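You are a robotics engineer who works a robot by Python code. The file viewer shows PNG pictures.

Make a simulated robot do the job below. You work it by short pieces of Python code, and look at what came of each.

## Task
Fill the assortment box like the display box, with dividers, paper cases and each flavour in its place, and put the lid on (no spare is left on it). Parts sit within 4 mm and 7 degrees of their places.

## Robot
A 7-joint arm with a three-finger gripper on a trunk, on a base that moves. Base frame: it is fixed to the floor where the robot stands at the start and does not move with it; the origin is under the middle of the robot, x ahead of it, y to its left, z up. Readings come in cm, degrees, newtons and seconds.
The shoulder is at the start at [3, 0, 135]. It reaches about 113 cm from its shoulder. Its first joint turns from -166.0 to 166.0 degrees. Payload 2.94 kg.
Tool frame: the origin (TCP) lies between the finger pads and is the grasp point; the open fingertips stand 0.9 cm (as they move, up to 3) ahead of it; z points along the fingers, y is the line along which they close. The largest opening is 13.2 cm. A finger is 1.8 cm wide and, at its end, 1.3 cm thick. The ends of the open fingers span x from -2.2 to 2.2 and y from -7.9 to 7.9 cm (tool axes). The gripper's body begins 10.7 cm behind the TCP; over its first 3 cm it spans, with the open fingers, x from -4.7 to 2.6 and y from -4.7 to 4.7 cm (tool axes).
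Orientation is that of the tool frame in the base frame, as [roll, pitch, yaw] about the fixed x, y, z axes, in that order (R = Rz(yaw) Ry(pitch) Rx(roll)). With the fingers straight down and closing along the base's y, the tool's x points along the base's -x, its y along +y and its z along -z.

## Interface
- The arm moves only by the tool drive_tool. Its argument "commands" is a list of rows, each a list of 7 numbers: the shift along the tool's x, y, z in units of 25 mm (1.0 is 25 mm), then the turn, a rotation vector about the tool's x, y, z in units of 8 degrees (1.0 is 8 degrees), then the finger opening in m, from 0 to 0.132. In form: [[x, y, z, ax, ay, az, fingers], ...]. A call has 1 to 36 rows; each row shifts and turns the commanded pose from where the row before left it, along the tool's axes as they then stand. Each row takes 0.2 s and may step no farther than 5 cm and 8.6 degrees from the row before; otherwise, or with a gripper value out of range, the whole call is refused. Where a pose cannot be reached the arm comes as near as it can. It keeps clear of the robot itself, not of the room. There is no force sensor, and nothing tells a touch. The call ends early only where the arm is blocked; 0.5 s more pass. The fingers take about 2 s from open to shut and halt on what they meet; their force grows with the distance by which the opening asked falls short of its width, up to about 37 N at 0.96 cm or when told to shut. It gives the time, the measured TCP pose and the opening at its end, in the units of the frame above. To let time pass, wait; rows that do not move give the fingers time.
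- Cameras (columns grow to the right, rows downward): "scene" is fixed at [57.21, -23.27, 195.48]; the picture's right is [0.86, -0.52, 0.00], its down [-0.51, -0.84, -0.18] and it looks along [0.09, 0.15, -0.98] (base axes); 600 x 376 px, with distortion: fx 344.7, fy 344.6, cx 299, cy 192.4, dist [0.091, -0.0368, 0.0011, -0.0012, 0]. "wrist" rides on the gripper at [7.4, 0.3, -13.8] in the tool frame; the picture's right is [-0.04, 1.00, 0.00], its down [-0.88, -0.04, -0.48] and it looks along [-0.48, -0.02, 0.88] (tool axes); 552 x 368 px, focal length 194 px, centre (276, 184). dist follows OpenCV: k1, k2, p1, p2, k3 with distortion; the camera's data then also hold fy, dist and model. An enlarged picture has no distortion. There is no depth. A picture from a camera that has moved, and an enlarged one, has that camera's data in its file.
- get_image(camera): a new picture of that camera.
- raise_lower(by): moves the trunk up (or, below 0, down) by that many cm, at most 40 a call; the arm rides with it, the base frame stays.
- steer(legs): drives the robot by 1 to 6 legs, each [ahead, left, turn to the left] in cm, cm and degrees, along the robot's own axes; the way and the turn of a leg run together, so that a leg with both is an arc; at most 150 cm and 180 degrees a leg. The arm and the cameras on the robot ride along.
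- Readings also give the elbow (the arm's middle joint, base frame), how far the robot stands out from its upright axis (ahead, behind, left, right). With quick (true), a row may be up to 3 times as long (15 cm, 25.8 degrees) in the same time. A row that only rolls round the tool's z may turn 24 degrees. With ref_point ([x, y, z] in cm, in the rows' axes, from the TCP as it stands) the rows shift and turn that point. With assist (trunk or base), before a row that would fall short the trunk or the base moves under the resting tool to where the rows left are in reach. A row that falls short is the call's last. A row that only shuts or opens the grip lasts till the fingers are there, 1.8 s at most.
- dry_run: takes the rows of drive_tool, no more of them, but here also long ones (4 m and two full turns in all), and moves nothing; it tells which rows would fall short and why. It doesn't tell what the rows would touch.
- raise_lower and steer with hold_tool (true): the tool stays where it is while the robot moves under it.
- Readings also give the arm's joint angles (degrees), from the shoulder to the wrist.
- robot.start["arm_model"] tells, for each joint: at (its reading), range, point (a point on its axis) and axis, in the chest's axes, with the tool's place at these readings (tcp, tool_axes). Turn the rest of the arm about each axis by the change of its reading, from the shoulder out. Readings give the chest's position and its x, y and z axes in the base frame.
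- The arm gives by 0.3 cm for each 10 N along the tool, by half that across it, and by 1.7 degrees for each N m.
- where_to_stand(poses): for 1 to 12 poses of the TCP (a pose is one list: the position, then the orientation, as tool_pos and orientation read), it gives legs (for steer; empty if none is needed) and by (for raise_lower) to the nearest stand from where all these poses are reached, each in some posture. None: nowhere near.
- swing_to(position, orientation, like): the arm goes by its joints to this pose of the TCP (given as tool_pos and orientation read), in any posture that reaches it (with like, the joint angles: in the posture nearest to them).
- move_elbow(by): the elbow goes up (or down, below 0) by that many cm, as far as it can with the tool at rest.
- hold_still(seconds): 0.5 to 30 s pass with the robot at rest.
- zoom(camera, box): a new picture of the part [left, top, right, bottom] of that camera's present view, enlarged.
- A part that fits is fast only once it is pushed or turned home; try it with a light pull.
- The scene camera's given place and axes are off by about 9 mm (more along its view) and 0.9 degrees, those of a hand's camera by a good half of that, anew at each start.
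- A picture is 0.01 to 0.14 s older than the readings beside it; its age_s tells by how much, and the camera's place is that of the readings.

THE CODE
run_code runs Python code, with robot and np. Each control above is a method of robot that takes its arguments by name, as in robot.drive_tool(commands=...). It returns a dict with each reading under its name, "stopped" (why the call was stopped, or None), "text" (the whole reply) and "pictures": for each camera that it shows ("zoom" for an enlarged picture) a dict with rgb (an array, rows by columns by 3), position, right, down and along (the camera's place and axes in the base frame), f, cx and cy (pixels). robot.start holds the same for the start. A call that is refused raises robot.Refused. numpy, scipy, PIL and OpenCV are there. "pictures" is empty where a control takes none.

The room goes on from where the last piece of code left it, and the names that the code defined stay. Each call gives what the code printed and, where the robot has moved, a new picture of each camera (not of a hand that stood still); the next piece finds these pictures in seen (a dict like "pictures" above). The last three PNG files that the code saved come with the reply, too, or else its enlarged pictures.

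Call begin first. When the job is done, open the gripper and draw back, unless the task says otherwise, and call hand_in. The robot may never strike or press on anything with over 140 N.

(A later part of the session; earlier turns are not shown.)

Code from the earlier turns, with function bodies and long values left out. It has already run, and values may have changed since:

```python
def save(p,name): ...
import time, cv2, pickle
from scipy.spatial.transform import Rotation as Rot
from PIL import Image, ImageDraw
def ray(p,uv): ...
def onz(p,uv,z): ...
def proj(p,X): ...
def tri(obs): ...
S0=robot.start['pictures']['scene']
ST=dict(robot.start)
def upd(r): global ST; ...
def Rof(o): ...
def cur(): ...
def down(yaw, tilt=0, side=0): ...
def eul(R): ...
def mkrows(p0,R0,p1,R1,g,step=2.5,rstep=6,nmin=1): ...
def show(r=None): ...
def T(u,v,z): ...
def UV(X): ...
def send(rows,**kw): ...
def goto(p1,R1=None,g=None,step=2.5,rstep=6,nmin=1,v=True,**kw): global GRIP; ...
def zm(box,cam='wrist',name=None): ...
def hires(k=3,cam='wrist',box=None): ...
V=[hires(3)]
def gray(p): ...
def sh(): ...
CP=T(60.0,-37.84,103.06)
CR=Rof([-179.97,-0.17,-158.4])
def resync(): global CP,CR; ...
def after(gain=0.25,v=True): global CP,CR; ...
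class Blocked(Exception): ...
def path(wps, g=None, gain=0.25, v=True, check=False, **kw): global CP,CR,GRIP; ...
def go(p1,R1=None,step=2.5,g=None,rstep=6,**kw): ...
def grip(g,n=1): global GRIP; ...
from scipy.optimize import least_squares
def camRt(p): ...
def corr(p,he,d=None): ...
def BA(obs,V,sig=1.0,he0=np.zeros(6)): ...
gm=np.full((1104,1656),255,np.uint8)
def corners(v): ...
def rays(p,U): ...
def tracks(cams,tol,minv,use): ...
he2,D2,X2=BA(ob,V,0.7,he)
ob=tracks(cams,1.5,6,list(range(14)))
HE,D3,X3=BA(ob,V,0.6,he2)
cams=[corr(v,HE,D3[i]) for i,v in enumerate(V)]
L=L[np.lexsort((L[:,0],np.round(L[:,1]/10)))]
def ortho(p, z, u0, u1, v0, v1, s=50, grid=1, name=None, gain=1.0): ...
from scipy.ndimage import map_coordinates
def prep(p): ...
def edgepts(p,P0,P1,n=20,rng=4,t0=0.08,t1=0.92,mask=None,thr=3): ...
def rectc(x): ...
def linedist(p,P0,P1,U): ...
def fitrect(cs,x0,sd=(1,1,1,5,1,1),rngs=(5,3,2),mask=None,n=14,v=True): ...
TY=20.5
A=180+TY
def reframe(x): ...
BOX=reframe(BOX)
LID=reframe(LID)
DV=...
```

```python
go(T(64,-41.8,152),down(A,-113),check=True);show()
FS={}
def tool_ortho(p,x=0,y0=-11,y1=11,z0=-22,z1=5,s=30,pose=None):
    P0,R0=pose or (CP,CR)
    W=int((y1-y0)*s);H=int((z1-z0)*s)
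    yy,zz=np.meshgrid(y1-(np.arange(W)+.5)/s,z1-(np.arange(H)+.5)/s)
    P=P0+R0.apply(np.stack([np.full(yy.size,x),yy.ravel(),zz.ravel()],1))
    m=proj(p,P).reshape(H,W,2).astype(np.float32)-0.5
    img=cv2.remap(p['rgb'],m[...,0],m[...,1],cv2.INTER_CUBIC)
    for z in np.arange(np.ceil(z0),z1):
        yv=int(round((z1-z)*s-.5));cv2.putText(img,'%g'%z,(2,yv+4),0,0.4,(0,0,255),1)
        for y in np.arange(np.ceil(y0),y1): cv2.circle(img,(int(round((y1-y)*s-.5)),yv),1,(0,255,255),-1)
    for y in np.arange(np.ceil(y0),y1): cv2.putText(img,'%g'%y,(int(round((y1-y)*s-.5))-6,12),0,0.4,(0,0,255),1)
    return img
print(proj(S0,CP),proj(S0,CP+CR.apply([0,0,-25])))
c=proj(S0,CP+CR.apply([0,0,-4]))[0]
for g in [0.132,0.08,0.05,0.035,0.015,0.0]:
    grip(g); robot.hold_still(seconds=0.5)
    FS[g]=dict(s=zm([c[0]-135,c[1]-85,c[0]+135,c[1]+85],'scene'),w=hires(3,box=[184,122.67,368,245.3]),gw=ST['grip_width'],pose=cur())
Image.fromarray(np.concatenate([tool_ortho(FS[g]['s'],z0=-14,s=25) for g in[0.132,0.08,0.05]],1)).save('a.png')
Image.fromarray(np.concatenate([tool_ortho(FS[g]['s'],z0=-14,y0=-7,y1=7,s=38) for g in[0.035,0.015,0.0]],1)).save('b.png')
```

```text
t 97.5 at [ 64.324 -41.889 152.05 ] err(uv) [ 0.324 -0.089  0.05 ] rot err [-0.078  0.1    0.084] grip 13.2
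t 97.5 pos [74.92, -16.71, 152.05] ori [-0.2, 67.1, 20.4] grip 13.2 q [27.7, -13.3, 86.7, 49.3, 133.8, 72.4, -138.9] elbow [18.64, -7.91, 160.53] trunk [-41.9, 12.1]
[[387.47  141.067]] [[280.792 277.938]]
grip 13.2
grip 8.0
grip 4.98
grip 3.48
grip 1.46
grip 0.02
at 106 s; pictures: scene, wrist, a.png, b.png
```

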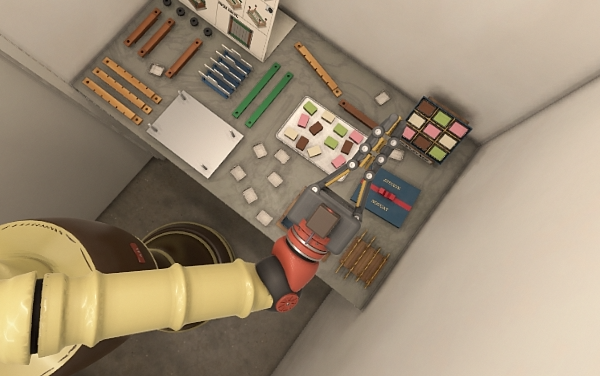

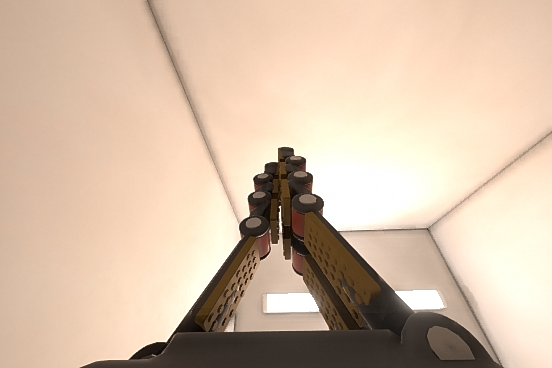

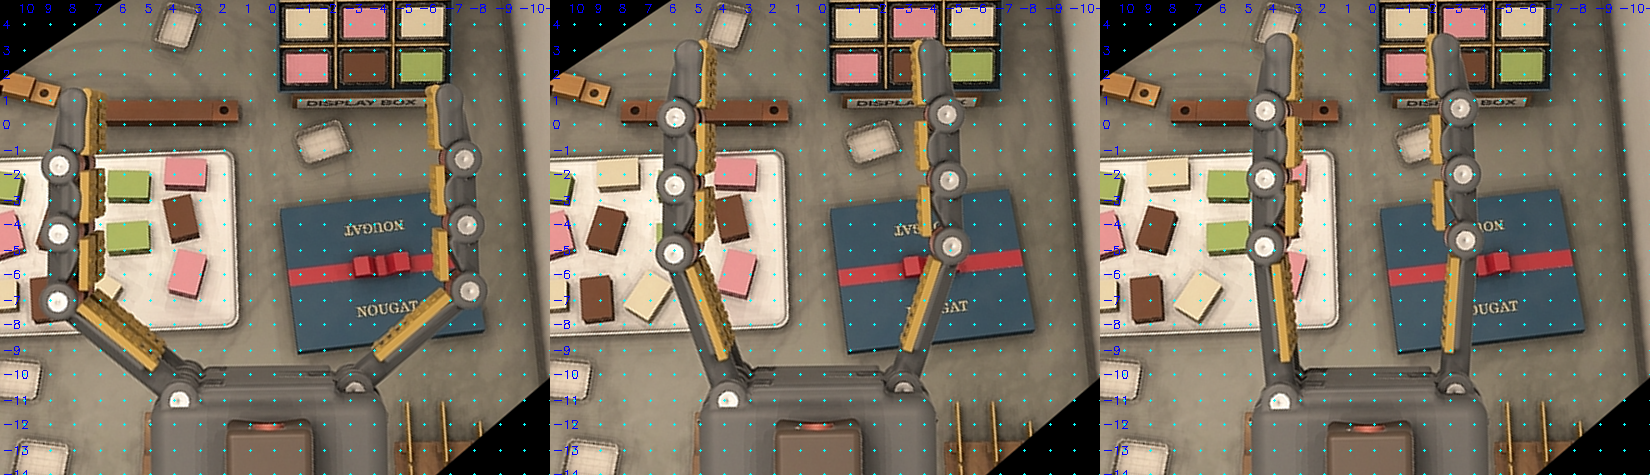

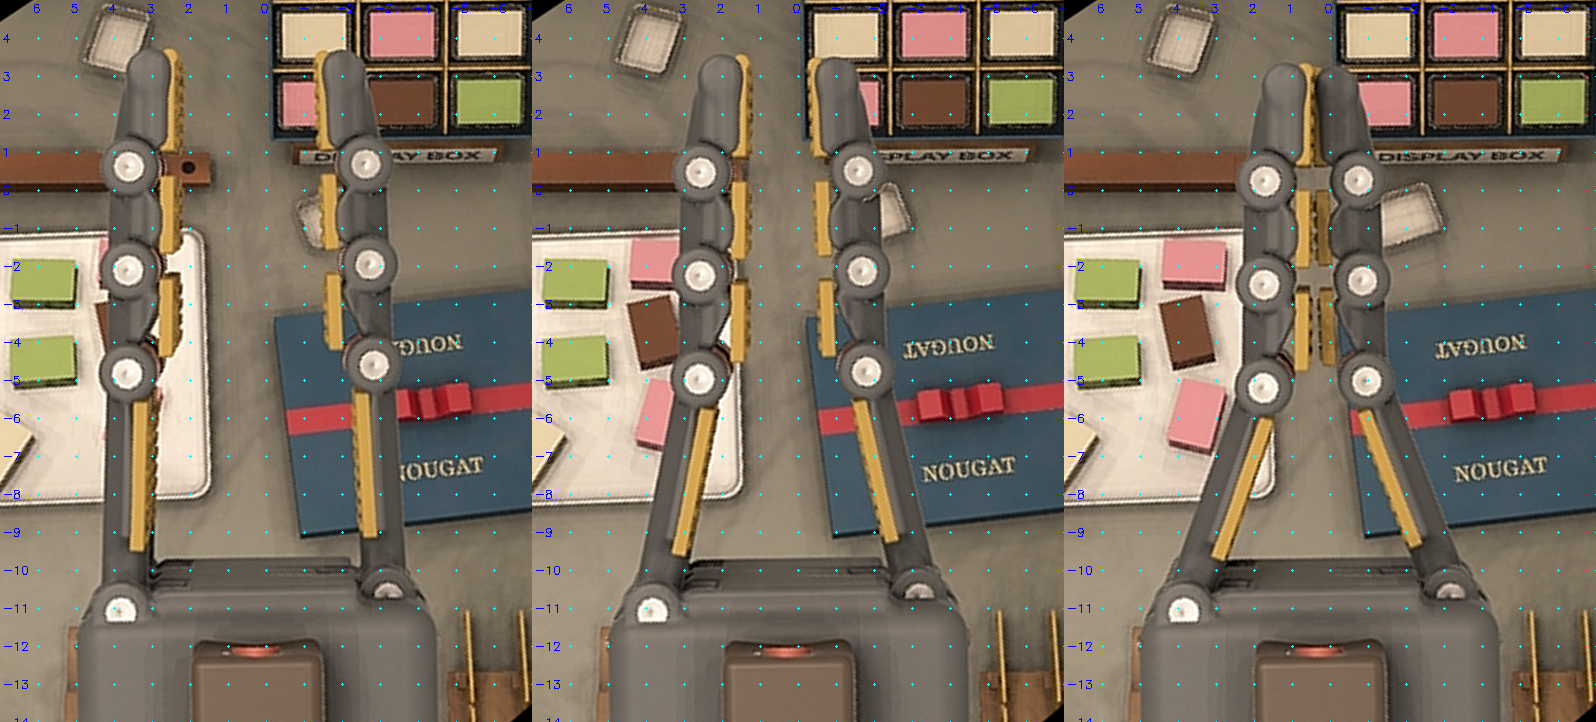

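```python
Image.fromarray(np.concatenate([np.concatenate([FS[g]['w']['rgb'] for g in r],1) for r in[(0.08,0.05,0.035),(0.015,0.0,0.132)]],0)).save('c.png')
def look(k=3,box=None,name=None):
    h=corr(hires(k,box=box),HE)
    if name: save(h,name)
    return h
go(T(68,-38,128),down(A,-45),check=True,g=0.05)
go(T(58,-48,108),down(A),check=True)
go(T(54,-56,96),down(A,15),check=True,g=0.02);show()
h1=look(3,name='a.png')
```

```text
t 109.2 at [ 67.696 -37.866 128.41 ] err(uv) [-0.304  0.134  0.41 ] rot err [-0.211 -0.201  0.087] grip 5.03
t 112.4 at [ 58.304 -48.137 107.88 ] err(uv) [ 0.304 -0.137 -0.12 ] rot err [-0. -0.  0.] grip 5.03
t 114.2 at [ 54.197 -55.868  95.67 ] err(uv) [ 0.197  0.132 -0.33 ] rot err [ 0.29  -0.3    0.023] grip 2.05
t 114.2 pos [70.33, -33.35, 95.67] ori [179.7, -14.7, -159.4] grip 2.05 q [22.9, 65.0, 22.3, 37.2, -10.7, 66.4, -38.1] elbow [42.5, -16.91, 142.29] trunk [-42.4, 11.6]
at 114 s; pictures: scene, wrist, c.png, a.png
```

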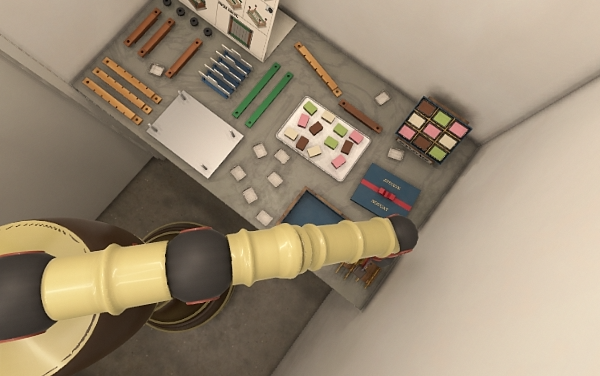

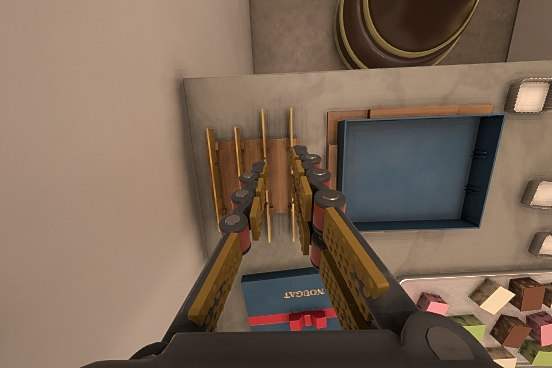

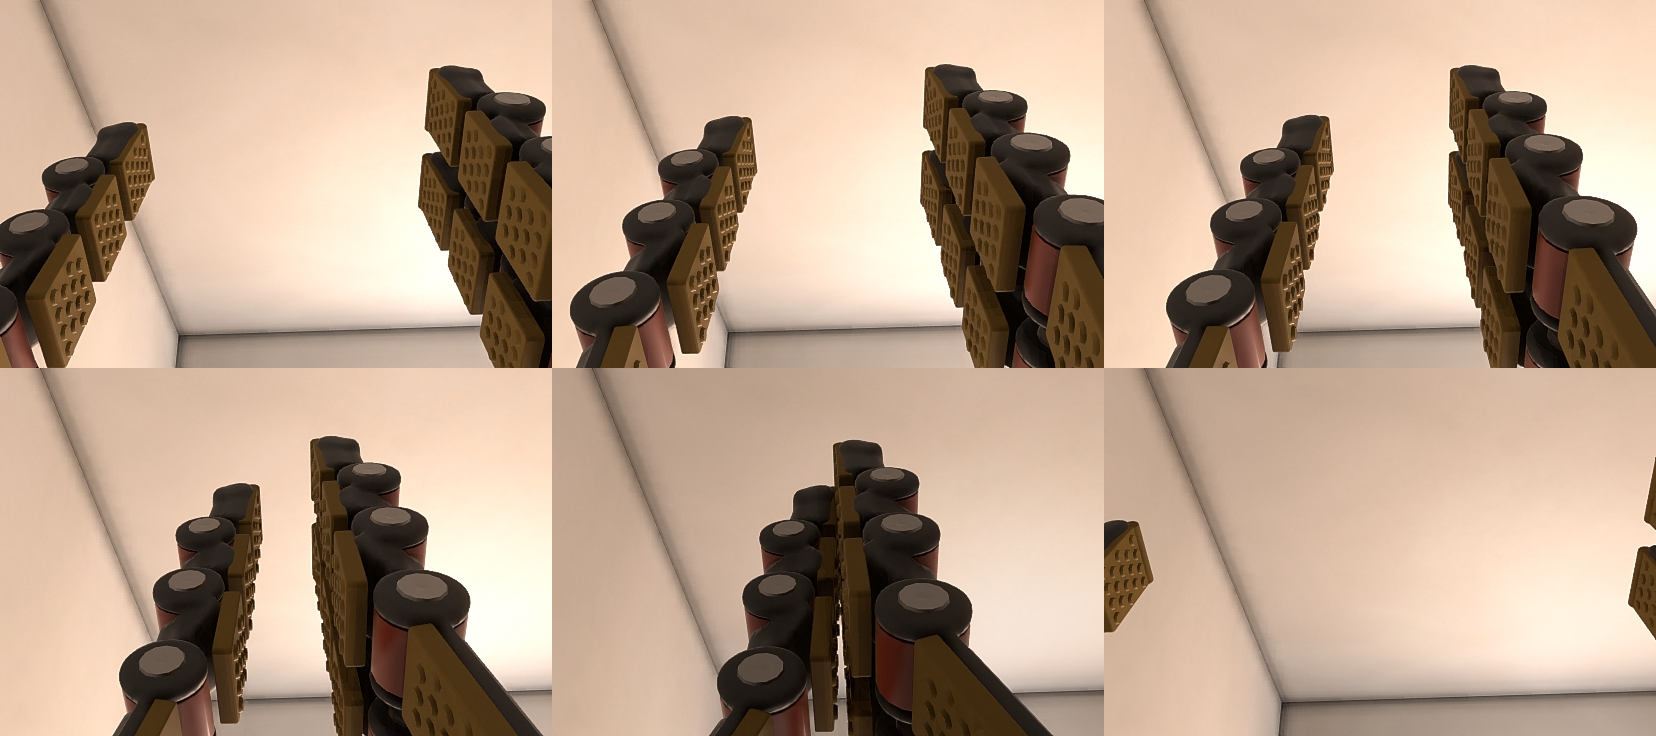

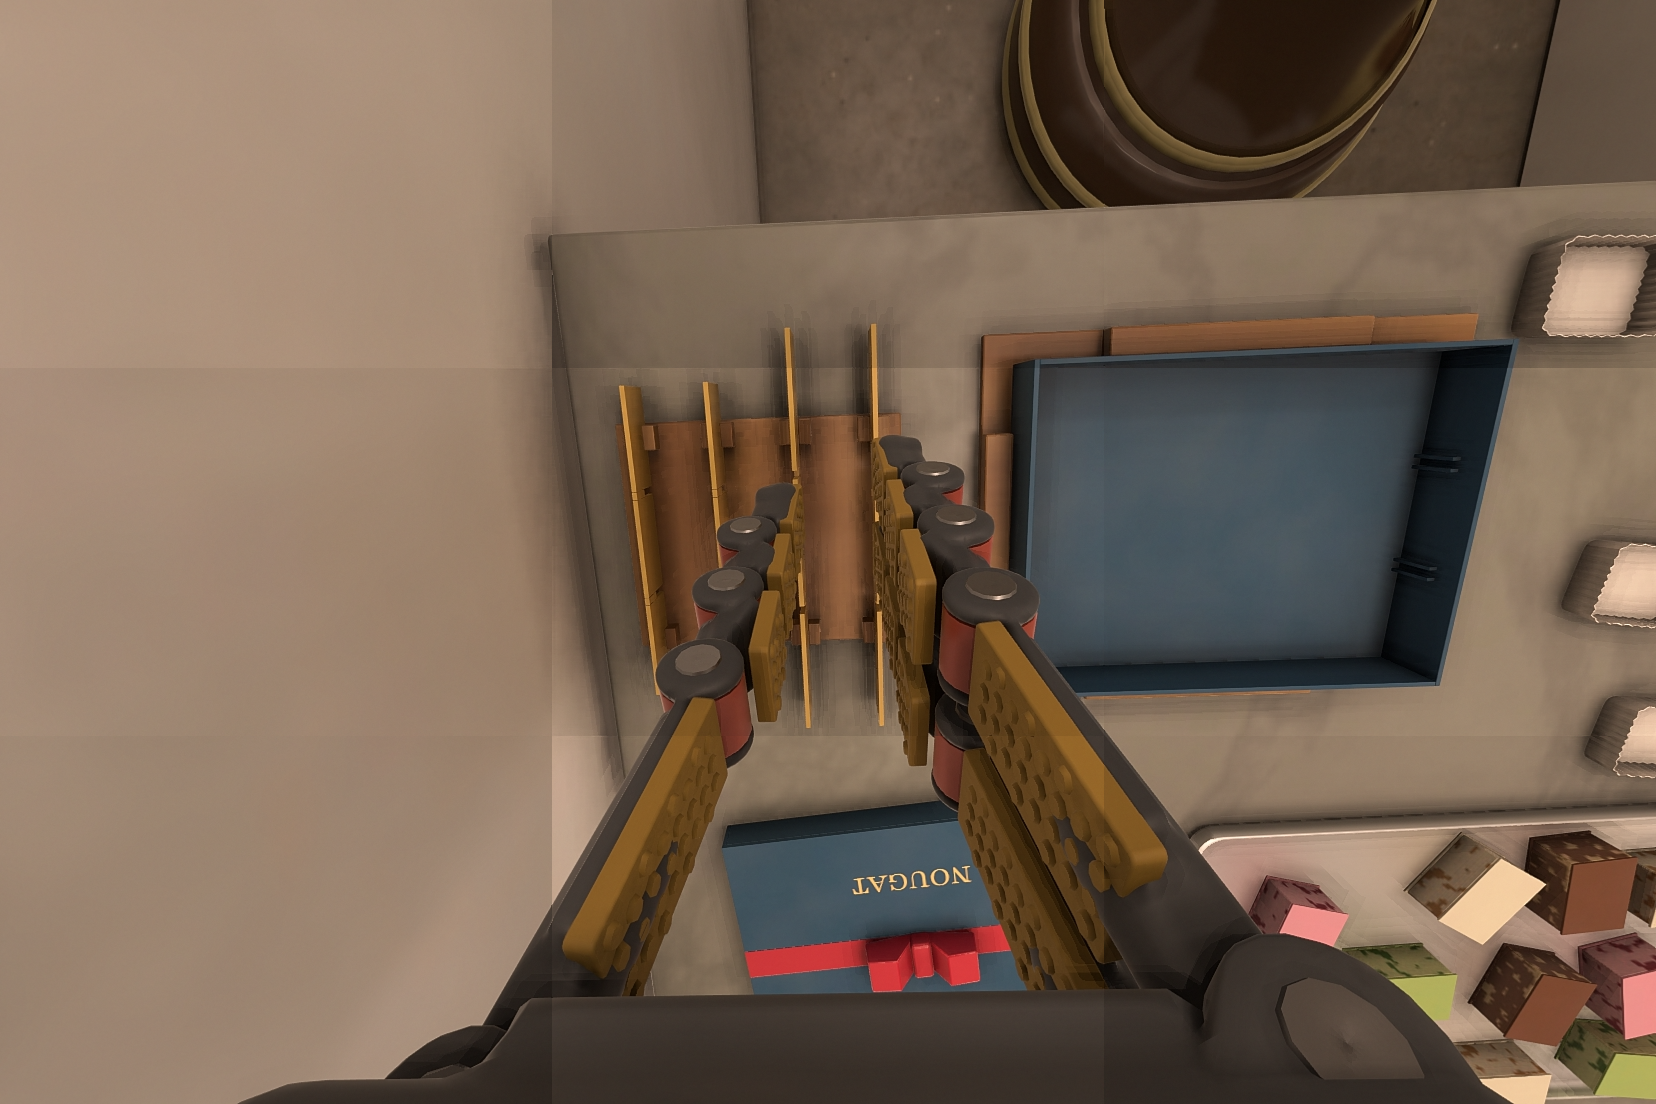

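```python
for uv,z in [((748,5),0),((760,220),0),((551,236),85.15),((622,770),85.15)]: print(UV(onz(h1,uv,z)))
go(T(54,-50,104),down(A),check=True)
go(T(50,-16,108),down(A),check=True)
d=T(10,-24,0)-np.array([0.01,-0.28,0]);d=Rot.from_euler('z',0.3,degrees=True).apply(d)
r=upd(robot.steer(legs=[[float(d[0]),float(d[1]),0.0]]));print(r['text']);resync()
print(UV(CP),UV(np.array(r['robot x, y, heading'])))
```

```text
[-12.332 -67.353  -0.   ]
[ 18.565 -67.533   0.   ]
[ 43.448 -66.84   85.15 ]
[ 67.424 -66.991  85.15 ]
t 115.7 at [ 53.98 -49.68 103.89] err(uv) [-0.02  0.32 -0.11] rot err [-0.4 -0.   0.1] grip 2.05
t 118.9 at [ 49.985 -15.763 108.09 ] err(uv) [-0.015  0.237  0.09 ] rot err [-0.2 -0.1 -0. ] grip 2.05
t: 121.5
tool_pos: [70.59, -15.41, 108.13]
orientation: [179.8, -0.1, -159.3]
grip_width: 2.05
joint angles: [-2.9, 5.5, 48.6, 92.3, 0.3, 33.4, -17.9]
elbow: [43.47, -17.06, 167.27]
trunk travel left (down, up): [-41.7, 12.3]
robot x, y, heading: [17.89, -18.07, 0.3]
stands out: [57.9, 29.8, 27.5, 27.0]
chest position: [18.7, -18.0, 135.28]
chest axes: [[1.0, 0.0037, -0.0048], [-0.0037, 1.0, -0.0008], [0.0048, 0.0008, 1.0]]
[ 60.723 -39.155 108.13 ] [ 10.429 -23.191   0.3  ]
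at 122 s; pictures: scene, wrist
```

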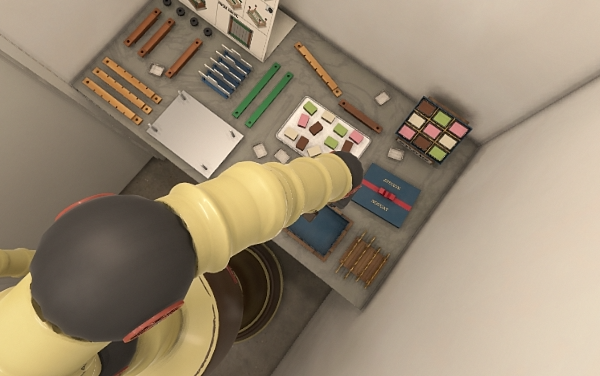

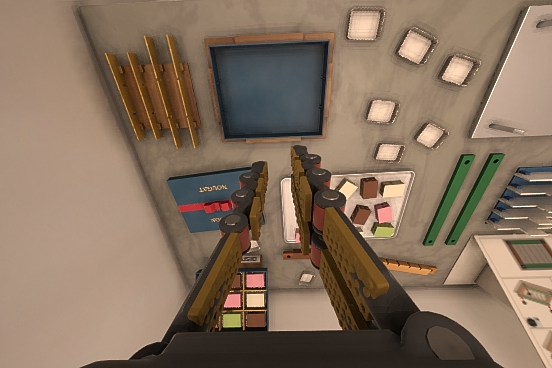

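```python
V2=[]
for (u,v,z,dy,ti) in [(63,-40,96,0,0),(55.7,-33,95,90,0),(55.7,-46,95,-90,0)]:
    go(T(u,v,z),down(A+dy,ti),check=True,g=0.132 if False else 0.09)
    h=look(4,box=[138,0,414,184]);V2.append(h)
    fitrect([h],BOX,sd=(1,1,1,1,.001,.001),rngs=(12,5,2))
Image.fromarray(V2[0]['rgb']).save('a.png')
ortho(V2[1],87.0,50,61,-50,-30,70,name='b.png',gain=2);ortho(V2[2],87.0,50,61,-50,-30,70,name='c.png',gain=2);
```

```text
t 124.1 at [ 62.621 -40.132  95.75 ] err(uv) [-0.379 -0.132 -0.25 ] rot err [-0.1 -0.4  0.1] grip 9.02
rect [ 55.607 -40.132  88.365   0.001  13.031  16.632] med px 0.04 n 41
t 127.6 at [ 55.527 -33.092  95.05 ] err(uv) [-0.173 -0.092  0.05 ] rot err [-0.1  0.1  0.2] grip 9.02
rect [ 55.773 -40.041  88.361  -0.02   13.031  16.632] med px 0.05 n 37
Traceback (most recent call last):
  File "code21", line 4, in <module>
    go(T(u,v,z),down(A+dy,ti),check=True,g=0.132 if False else 0.09)
    ~~^^^^^^^^^^^^^^^^^^^^^^^^^^^^^^^^^^^^^^^^^^^^^^^^^^^^^^^^^^^^^^
  File "code12", line 31, in go
    def go(p1,R1=None,step=2.5,g=None,rstep=6,**kw): path([(p1,R1,step,rstep)],g=g,**kw)
                                                     ~~~~^^^^^^^^^^^^^^^^^^^^^^^^^^^^^^^
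  File "code12", line 28, in path
    if 'every row is in reach' not in d['text']: raise Blocked(d['text'])
                                                 ^^^^^^^^^^^^^^^^^^^^^^^^
Blocked: would fall short: row 14, 15, 16, 17, 25, 27 (row 14: joint 7 at its end (1 is at the shoulder); short by 0.3 cm and 3.0 degrees; another posture of the arm reaches the last pose; with assist the robot looks for a place from which the rows are in reach)
at 128 s; pictures: scene, wrist, 367_zoom.png, 368_zoom.png, 369_zoom.png
```

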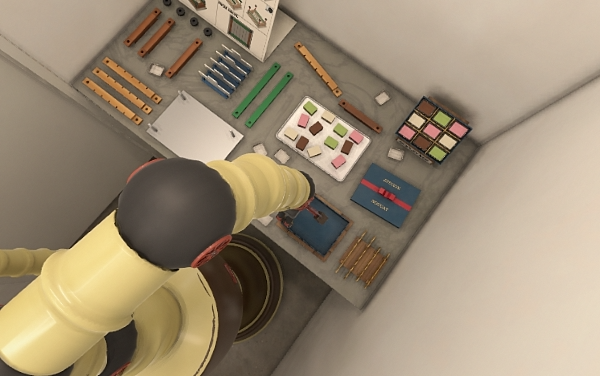

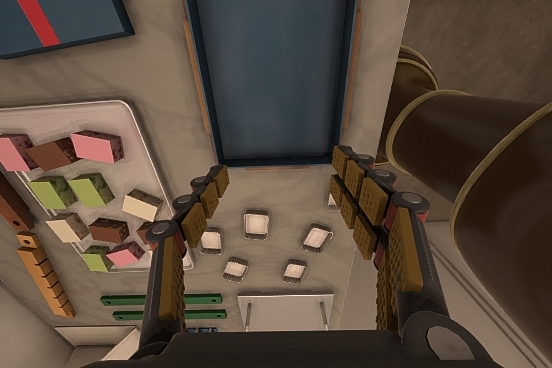

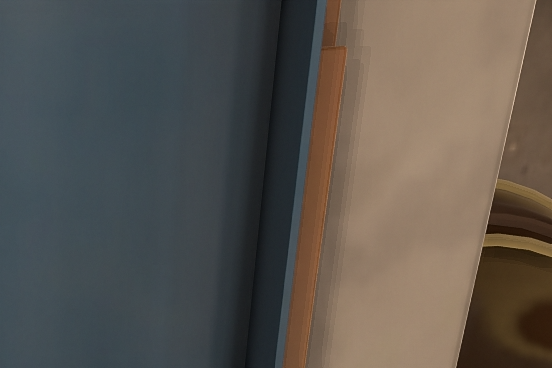

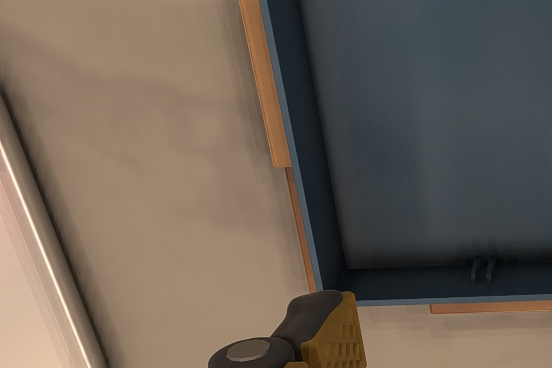

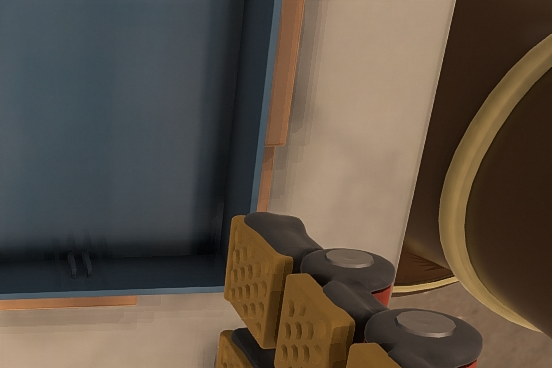

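```python
def fixview(h,rect=None,v=True):
    # shift the view so that the box rim fits its known place
    rect=BOX if rect is None else rect
    d=np.zeros(6);C=rectc(rect)
    for rng in(12,5,2.5):
        p=corr(h,np.zeros(6),d);p['_g']=prep(h)
        E=[(k,edgepts(p,C[k],C[(k+1)%4],16,rng)) for k in range(4)]
        def f(y):
            q=corr(h,np.zeros(6),y);return np.concatenate([y[:3]/0.06,y[3:]/0.06]+[linedist(q,C[k],C[(k+1)%4],U)/0.7 for k,U in E if len(U)])
        s=least_squares(f,d,loss='soft_l1',f_scale=2);d=s.x
    if v: print('view fix',UV(d[:3]),d[3:],'med',np.median(np.abs(s.fun[6:])).round(2))
    return corr(h,np.zeros(6),d)
BOX=np.array([55.70,-40.09,88.35,0,13.03,16.63])
go(T(55.7,-37,91),down(A+90),check=True,g=0.09)
hA=look(6,box=[138,0,414,122])
go(T(55.7,-28,91),down(A+90),check=True)
hB=look(6,box=[138,61,414,184])
for h,n in[(hA,'a.png'),(hB,'b.png')]:
    Image.fromarray((255*(h['rgb']/255.)**0.55).astype(np.uint8)).save(n)
```

```text
t 128.6 at [ 55.492 -37.242  91.13 ] err(uv) [-0.208 -0.242  0.13 ] rot err [ 0.2  0.1 -0.1] grip 9.02
t 129.9 at [ 55.783 -28.01   91.12 ] err(uv) [ 0.083 -0.01   0.12 ] rot err [ 0.1 -0.   0. ] grip 9.02
at 130 s; pictures: scene, wrist, a.png, b.png
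```

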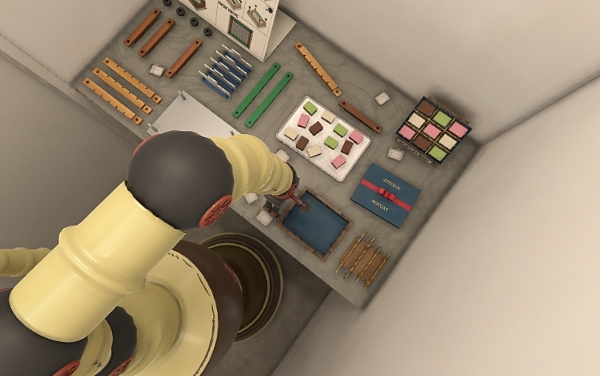

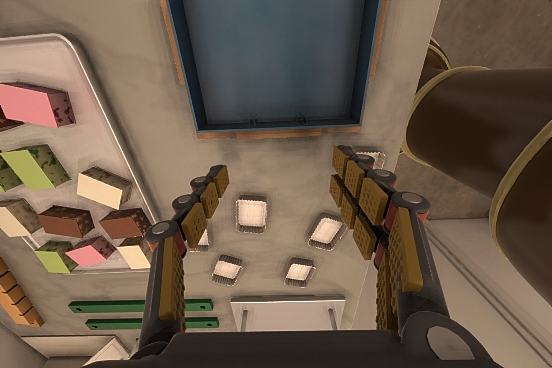

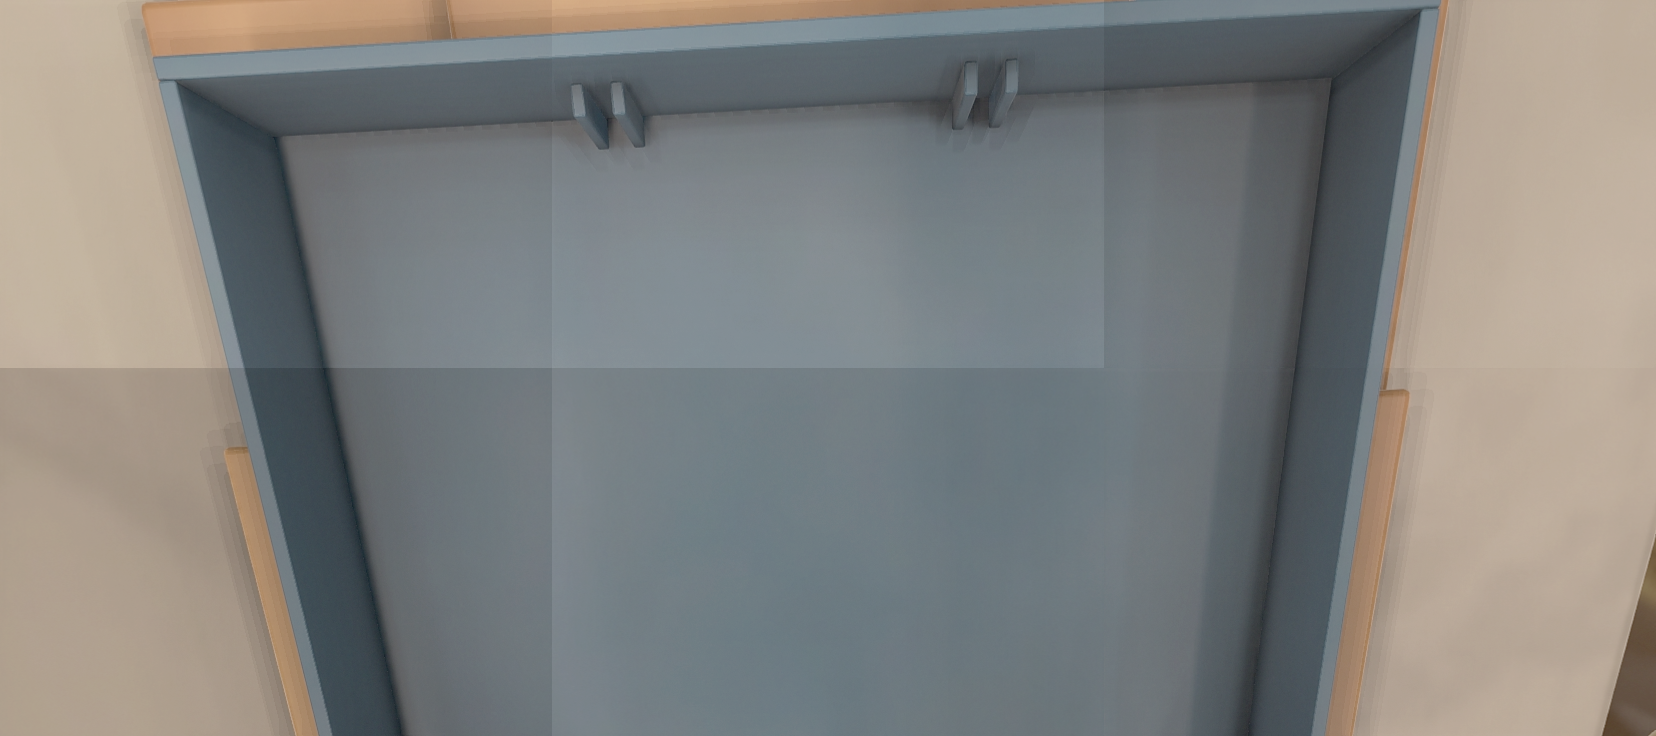

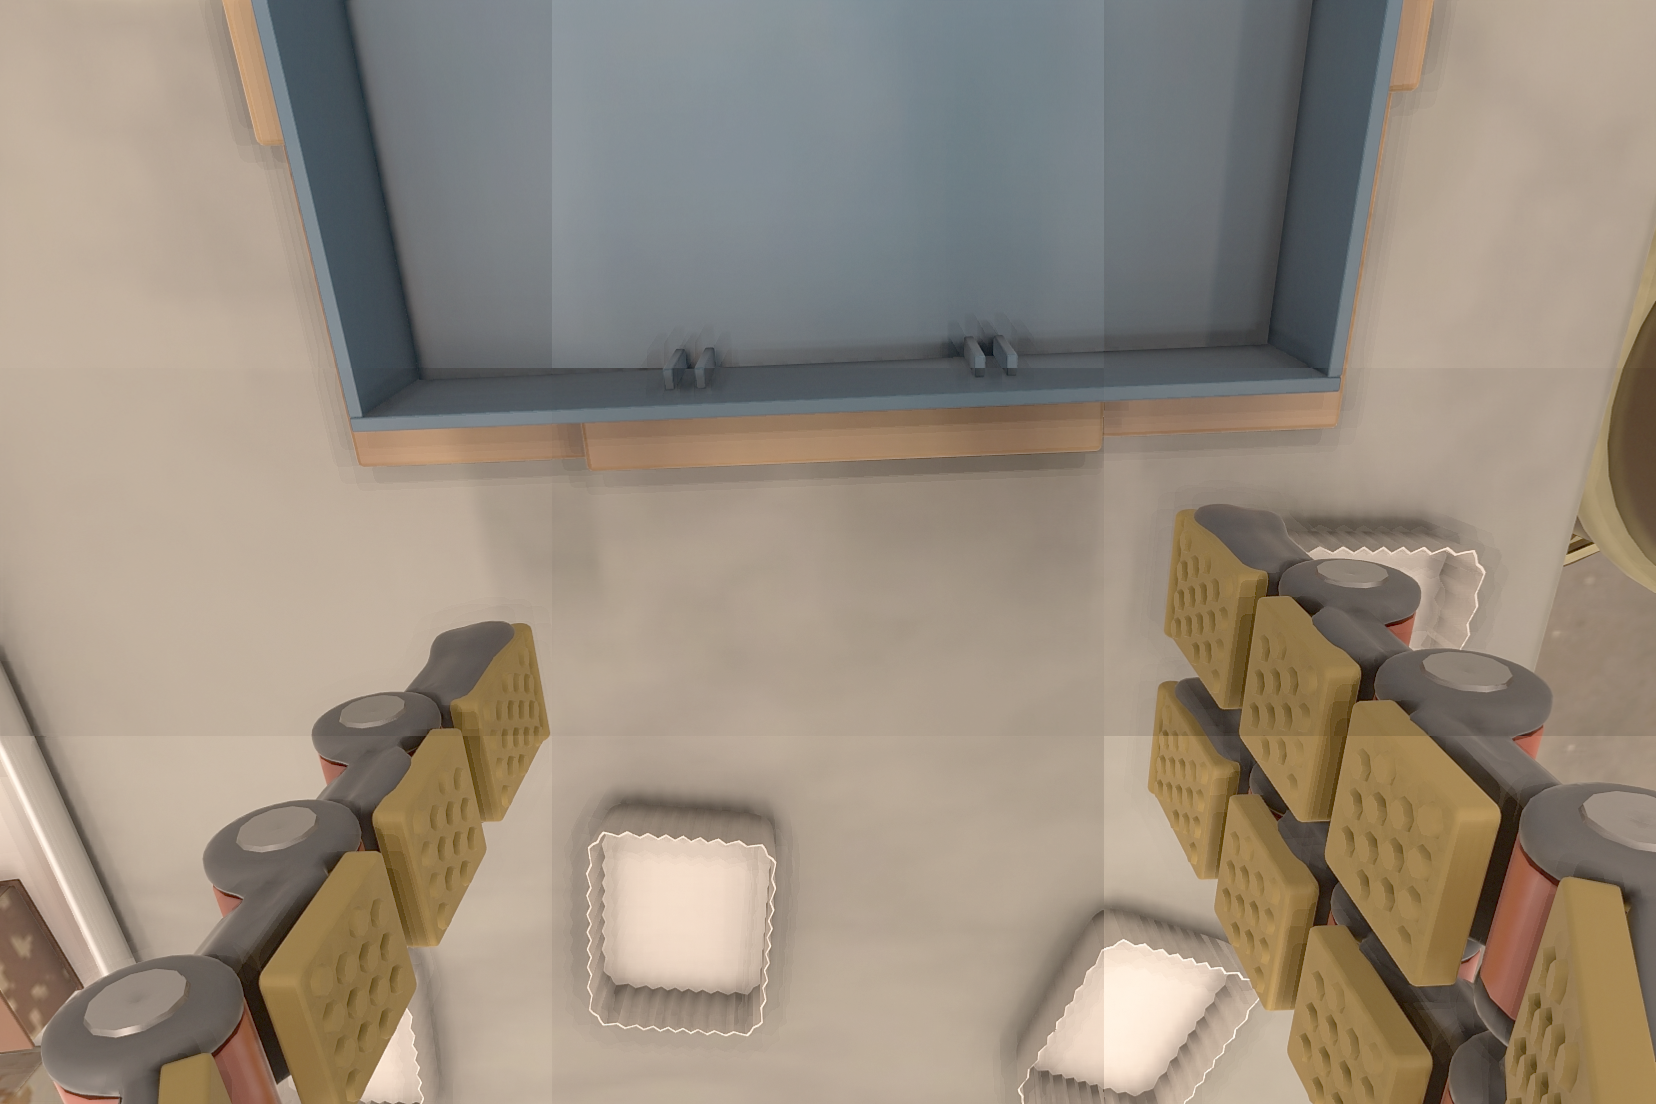

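```python
ts=[];rs=[]
for v in V:
    P0=np.array(v['tool'][0]);R0=Rof(v['tool'][1]);Rc,tc=camRt(v)
    ts.append(R0.inv().apply(tc-P0));rs.append((R0.inv()*Rc).as_quat())
tn=np.mean(ts,0);Rn=Rot.from_quat(rs).mean();print(tn,np.std(ts,0),Rn.as_matrix().T)
CT=tn+Rn.apply(HE[:3]);CRt=Rn*Rot.from_rotvec(np.radians(HE[3:]));print('cam in tool',CT,CRt.as_matrix().T)
def intool(h):
    M=CRt.as_matrix();q=dict(h);q.update(position=CT,right=M[:,0],down=M[:,1],along=M[:,2]);return q
def toolpose(h):
    Rc,tc=camRt(h);R=Rc*CRt.inv();return tc-R.apply(CT),R
def onplane(p,uv,n,d):
    o,r=ray(p,uv);n=np.array(n,float);return o+r*(d-o@n)/(r@n)
q=intool(hB)
for uv,y,x in[((529,625),-4.5,.9),((550,735),-4.5,-.9),((1177,512),4.5,2.2),((1165,632),4.5,.4),((1158,685),4.5,-.4),((1149,788),4.5,-2.2)]:
    print(onplane(q,uv,[0,1,0],y),onplane(q,uv,[1,0,0],x))
hA2=fixview(hA);hB2=fixview(hB)
eu,ev=T(1,0,0),T(0,1,0)
for uv in[(572,86),(583,85),(612,83),(623,83),(966,63),(977,62),(1006,60),(1017,60),(281,136),(1331,79),(177,81),(1421,10)]: print(uv,UV(onplane(hA2,uv,ev,-40.09-8.115)))
for uv in[(664,389),(674,389),(696,388),(706,387),(973,376),(984,376),(1006,375),(1017,374),(421,379),(1268,344)]: print(uv,UV(onplane(hB2,uv,ev,-40.09+8.115)))
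```

```text
[  7.385   0.351 -13.872] [0.102 0.078 0.083] [[-0.043  0.999  0.   ]
 [-0.879 -0.038 -0.476]
 [-0.475 -0.021  0.88 ]]
cam in tool [  7.258   0.098 -13.292] [[-0.042  0.999  0.006]
 [-0.877 -0.034 -0.478]
 [-0.478 -0.026  0.878]]
[ 0.946 -4.5    1.944] [ 0.9   -4.534  2.056]
[-0.865 -4.5    2.013] [-0.9   -4.52   2.079]
[2.22  4.5   1.986] [2.2   4.517 2.045]
[0.473 4.5   1.963] [0.4   4.548 2.128]
[-0.399  4.5    2.037] [-0.4    4.501  2.04 ]
[-2.099  4.5    1.95 ] [-2.2    4.547  2.114]
view fix [-0.04   0.041 -0.02 ] [ 0.014  0.008 -0.059] med 0.12
view fix [-0.1   -0.037  0.071] [-0.018  0.018  0.014] med 0.25
(572, 86) [ 58.055 -48.205  88.171]
(583, 85) [ 57.934 -48.205  88.184]
(612, 83) [ 57.62  -48.205  88.198]
(623, 83) [ 57.506 -48.205  88.175]
(966, 63) [ 53.849 -48.205  88.199]
(977, 62) [ 53.734 -48.205  88.213]
(1006, 60) [ 53.43  -48.205  88.226]
(1017, 60) [ 53.311 -48.205  88.204]
(281, 136) [ 61.767 -48.205  86.842]
(1331, 79) [ 49.491 -48.205  86.781]
(177, 81) [ 61.881 -48.205  89.094]
(1421, 10) [ 49.476 -48.205  89.101]
(664, 389) [ 58.074 -31.975  88.279]
(674, 389) [ 57.935 -31.975  88.306]
(696, 388) [ 57.637 -31.975  88.301]
(706, 387) [ 57.506 -31.975  88.264]
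(973, 376) [ 53.906 -31.975  88.276]
(984, 376) [ 53.762 -31.975  88.306]
(1006, 375) [ 53.467 -31.975  88.301]
(1017, 374) [ 53.315 -31.975  88.267]
(421, 379) [ 61.832 -31.975  86.871]
(1268, 344) [ 49.541 -31.975  86.936]
at 130 s; pictures: none, as the robot has not moved
```

```python
for uv in[(177,81),(1421,10),(154,57)]: print(uv,UV(onz(hA2,uv,88.35)))
for uv in[(362,417),(1330,377),(353,433),(1340,391)]: print(uv,UV(onz(hB2,uv,88.35)))
for uv in[(572,86),(583,85),(612,83),(623,83),(966,63),(977,62),(1006,60),(1017,60),(281,136),(1331,79),(177,81),(1421,10)]: print(uv,UV(onplane(hA2,uv,ev,-40.09-8.31)))
for uv in[(664,389),(674,389),(696,388),(706,387),(973,376),(984,376),(1006,375),(1017,374),(421,379),(1268,344)]: print(uv,UV(onplane(hB2,uv,ev,-40.09+8.31)))
q=intool(V[1])
for uv,y,x in[((585,522),-6.6,.9),((602,580),-6.6,-.9),((1104,455),6.6,2.2),((1092,514),6.6,.4),((1086,548),6.6,-.4),((1076,603),6.6,-2.2)]:
    print(onplane(q,uv,[0,1,0],y),onplane(q,uv,[1,0,0],x))
ims=[]
for g in [0.132,0.08,0.05,0.035,0.015,0.0]:
    pass
def side(h,y,x0=-4,x1=4,z0=-2,z1=5,s=50):
    q=intool(h);W=int((x1-x0)*s);H=int((z1-z0)*s)
    xx,zz=np.meshgrid(x0+(np.arange(W)+.5)/s,z0+(np.arange(H)+.5)/s)
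    m=proj(q,np.stack([xx.ravel(),np.full(xx.size,y),zz.ravel()],1)).reshape(H,W,2).astype(np.float32)
    img=cv2.remap(h['rgb'],m[...,0],m[...,1],cv2.INTER_CUBIC)
    for z in np.arange(np.ceil(z0),z1):
        yv=int(round((z-z0)*s-.5));cv2.putText(img,'%g'%z,(2,yv+4),0,0.4,(0,0,255),1)
        for x in np.arange(np.ceil(x0),x1): cv2.circle(img,(int(round((x-x0)*s-.5)),yv),1,(0,255,255),-1)
    return img
Image.fromarray(np.concatenate([np.concatenate([side(h,s*w/2) for h,w in[(V[1],13.2),(hB,9.0),(FS[0.08]['w'],8.0),(FS[0.05]['w'],5.0)]],1) for s in(-1,1)],0)).save('a.png')
```

```text
(177, 81) [ 62.197 -48.385  88.35 ]
(1421, 10) [ 49.184 -48.387  88.35 ]
(154, 57) [ 62.379 -48.587  88.35 ]
(362, 417) [ 62.219 -31.786  88.35 ]
(1330, 377) [ 49.152 -31.782  88.35 ]
(353, 433) [ 62.393 -31.575  88.35 ]
(1340, 391) [ 48.988 -31.592  88.35 ]
(572, 86) [ 58.195 -48.4    87.318]
(583, 85) [ 58.067 -48.4    87.332]
(612, 83) [ 57.737 -48.4    87.346]
(623, 83) [ 57.616 -48.4    87.322]
(966, 63) [ 53.767 -48.4    87.348]
(977, 62) [ 53.646 -48.4    87.362]
(1006, 60) [ 53.325 -48.4    87.376]
(1017, 60) [ 53.2   -48.4    87.352]
(281, 136) [ 62.102 -48.4    85.918]
(1331, 79) [ 49.178 -48.4    85.855]
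(177, 81) [ 62.223 -48.4    88.289]
(1421, 10) [ 49.163 -48.4    88.296]
(664, 389) [ 58.218 -31.78   87.328]
(674, 389) [ 58.07  -31.78   87.357]
(696, 388) [ 57.755 -31.78   87.351]
(706, 387) [ 57.616 -31.78   87.312]
(973, 376) [ 53.803 -31.78   87.325]
(984, 376) [ 53.65  -31.78   87.356]
(1006, 375) [ 53.338 -31.78   87.351]
(1017, 374) [ 53.177 -31.78   87.315]
(421, 379) [ 62.198 -31.78   85.837]
(1268, 344) [ 49.181 -31.78   85.905]
[ 0.928 -6.6    0.408] [ 0.9   -6.629  0.468]
[-0.898 -6.6    0.493] [-0.9   -6.601  0.496]
[2.205 6.6   0.472] [2.2   6.606 0.484]
[0.591 6.6   0.507] [0.4   6.786 0.902]
[-0.396  6.6    0.477] [-0.4    6.604  0.485]
[-2.132  6.6    0.442] [-2.2    6.647  0.541]
at 130 s; pictures: a.png
```

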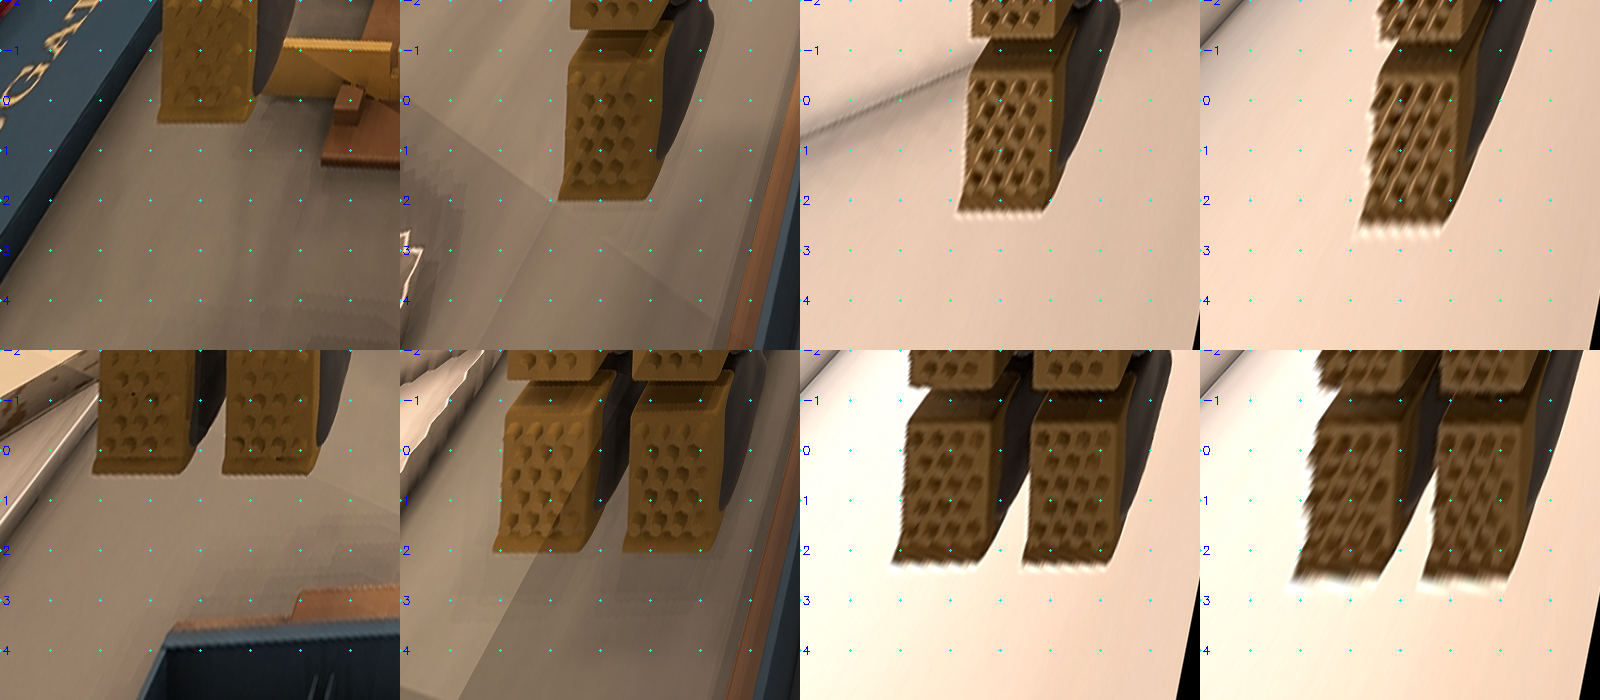

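```python
go(T(62,-28,93),down(A+45),check=True,g=0.035)
go(T(67,-38,91),down(A),check=True)
go(T(67,-38,88.7),step=0.8)
for z in np.arange(88.5,87.1,-0.12):
    go(T(67,-38,z),gain=0,v=False);p,R=cur()
    h=corr(zm([184,60,368,183]),HE)
    print(round(z,2),UV(p),'cam-based z',toolpose(h)[0][2].round(2),ST['orientation'],ST['grip_width'])
    if p[2]-z>0.3: break
h=look(6,box=[230,122,322,245],name='a.png')
go(T(67,-38,92),step=1.5)
```

```text
t 132.1 at [ 61.935 -28.004  92.96 ] err(uv) [-0.065 -0.004 -0.04 ] rot err [-0.071  0.071 -0.1  ] grip 3.45
t 134.2 at [ 66.961 -37.89   90.95 ] err(uv) [-0.039  0.11  -0.05 ] rot err [ 0.1  0.3 -0. ] grip 3.45
t 135.1 at [ 66.868 -37.855  88.8  ] err(uv) [-0.132  0.145  0.1  ] rot err [ 0.075  0.225 -0.   ] grip 3.45
88.5 [ 66.951 -37.918  88.43 ] cam-based z 88.61 [179.9, -0.3, -159.5] 3.45
88.38 [ 66.912 -37.85   88.42 ] cam-based z 88.4 [179.9, -0.3, -159.5] 3.45
88.26 [ 66.967 -37.903  88.31 ] cam-based z 88.29 [179.9, -0.3, -159.5] 3.45
88.14 [ 67.018 -37.794  88.19 ] cam-based z 88.26 [179.9, -0.3, -159.5] 3.45
88.02 [ 67.082 -37.881  88.07 ] cam-based z 88.12 [180.0, -0.2, -159.4] 3.45
87.9 [ 66.951 -37.918  87.92 ] cam-based z 87.99 [179.9, -0.3, -159.5] 3.45
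87.78 [ 66.951 -37.918  87.92 ] cam-based z 87.98 [179.9, -0.2, -159.5] 3.45
87.66 [ 66.951 -37.918  87.92 ] cam-based z 87.98 [179.9, -0.2, -159.5] 3.45
87.54 [ 66.951 -37.918  87.91 ] cam-based z 87.98 [179.9, -0.2, -159.5] 3.45
t 140.1 at [ 67.084 -37.989  92.18 ] err(uv) [0.084 0.011 0.18 ] rot err [-0.044 -0.031  0.1  ] grip 3.45
at 140 s; pictures: scene, wrist, a.png
```

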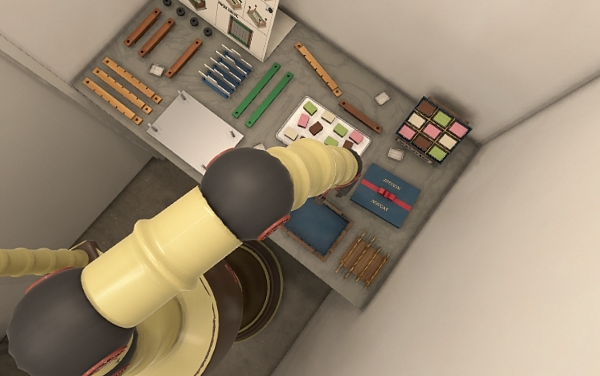

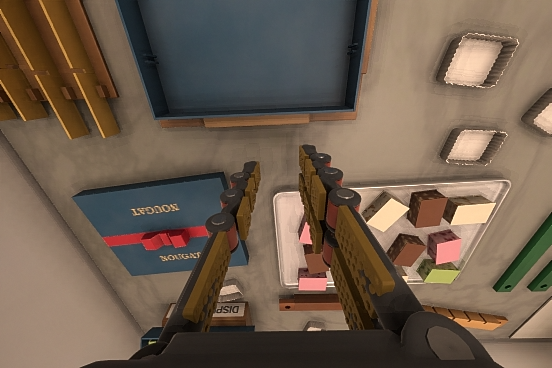

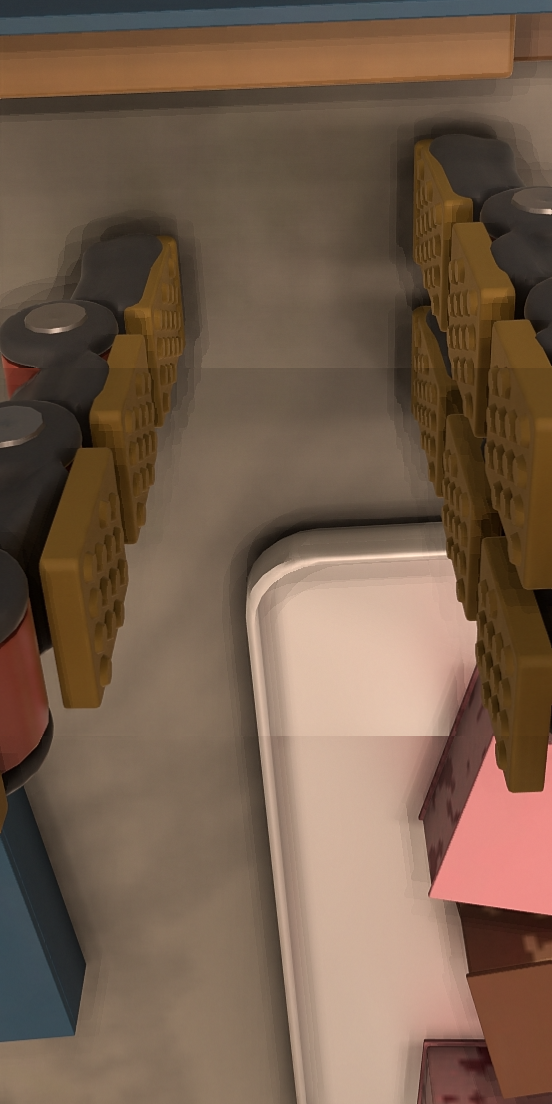

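```python
def tip(w): return 2.8-(5.95-np.sqrt(5.95**2-(w/2-2.05)**2))
def settle(p,R=None,tol=0.08,n=6,axes=(1,1,1),v=True):
    # nudge until the reading is near the aim
    global CP
    R=R or CR
    for i in range(n):
        q,Rq=cur();e=UV(q-p)*np.array(axes)
        if np.abs(e).max()<tol: break
        go(p-0.3*(q-p)*1.0,R,v=False,gain=0.1)
    if v: print('settled',UV(cur()[0]),'after',i)
def overlay(h,rects,col=(0,255,0)):
    img=h['rgb'].copy()
    for r in rects:
        U=proj(h,rectc(r));cv2.polylines(img,[np.round(U*16).astype(np.int32)],True,col,1,cv2.LINE_AA,4)
    return img
DV[1][0]=55.93
go(T(55.92,-54.30,93),down(A),check=True,g=0.014)
go(T(55.92,-54.30,90.8),step=1)
h=look(4,box=[138,30,414,306]);
Image.fromarray(overlay(h,DV)).save('a.png')
print(UV(toolpose(h)[0]))
```

```text
t 142.2 at [ 56.049 -54.511  92.88 ] err(uv) [ 0.129 -0.211 -0.12 ] rot err [-0.1 -0.2 -0. ] grip 1.37
t 143.8 at [ 55.811 -54.464  90.62 ] err(uv) [-0.109 -0.164 -0.18 ] rot err [-0.175 -0.05  -0.   ] grip 1.37
[ 55.736 -54.432  90.634]
at 144 s; pictures: scene, wrist, a.png
```

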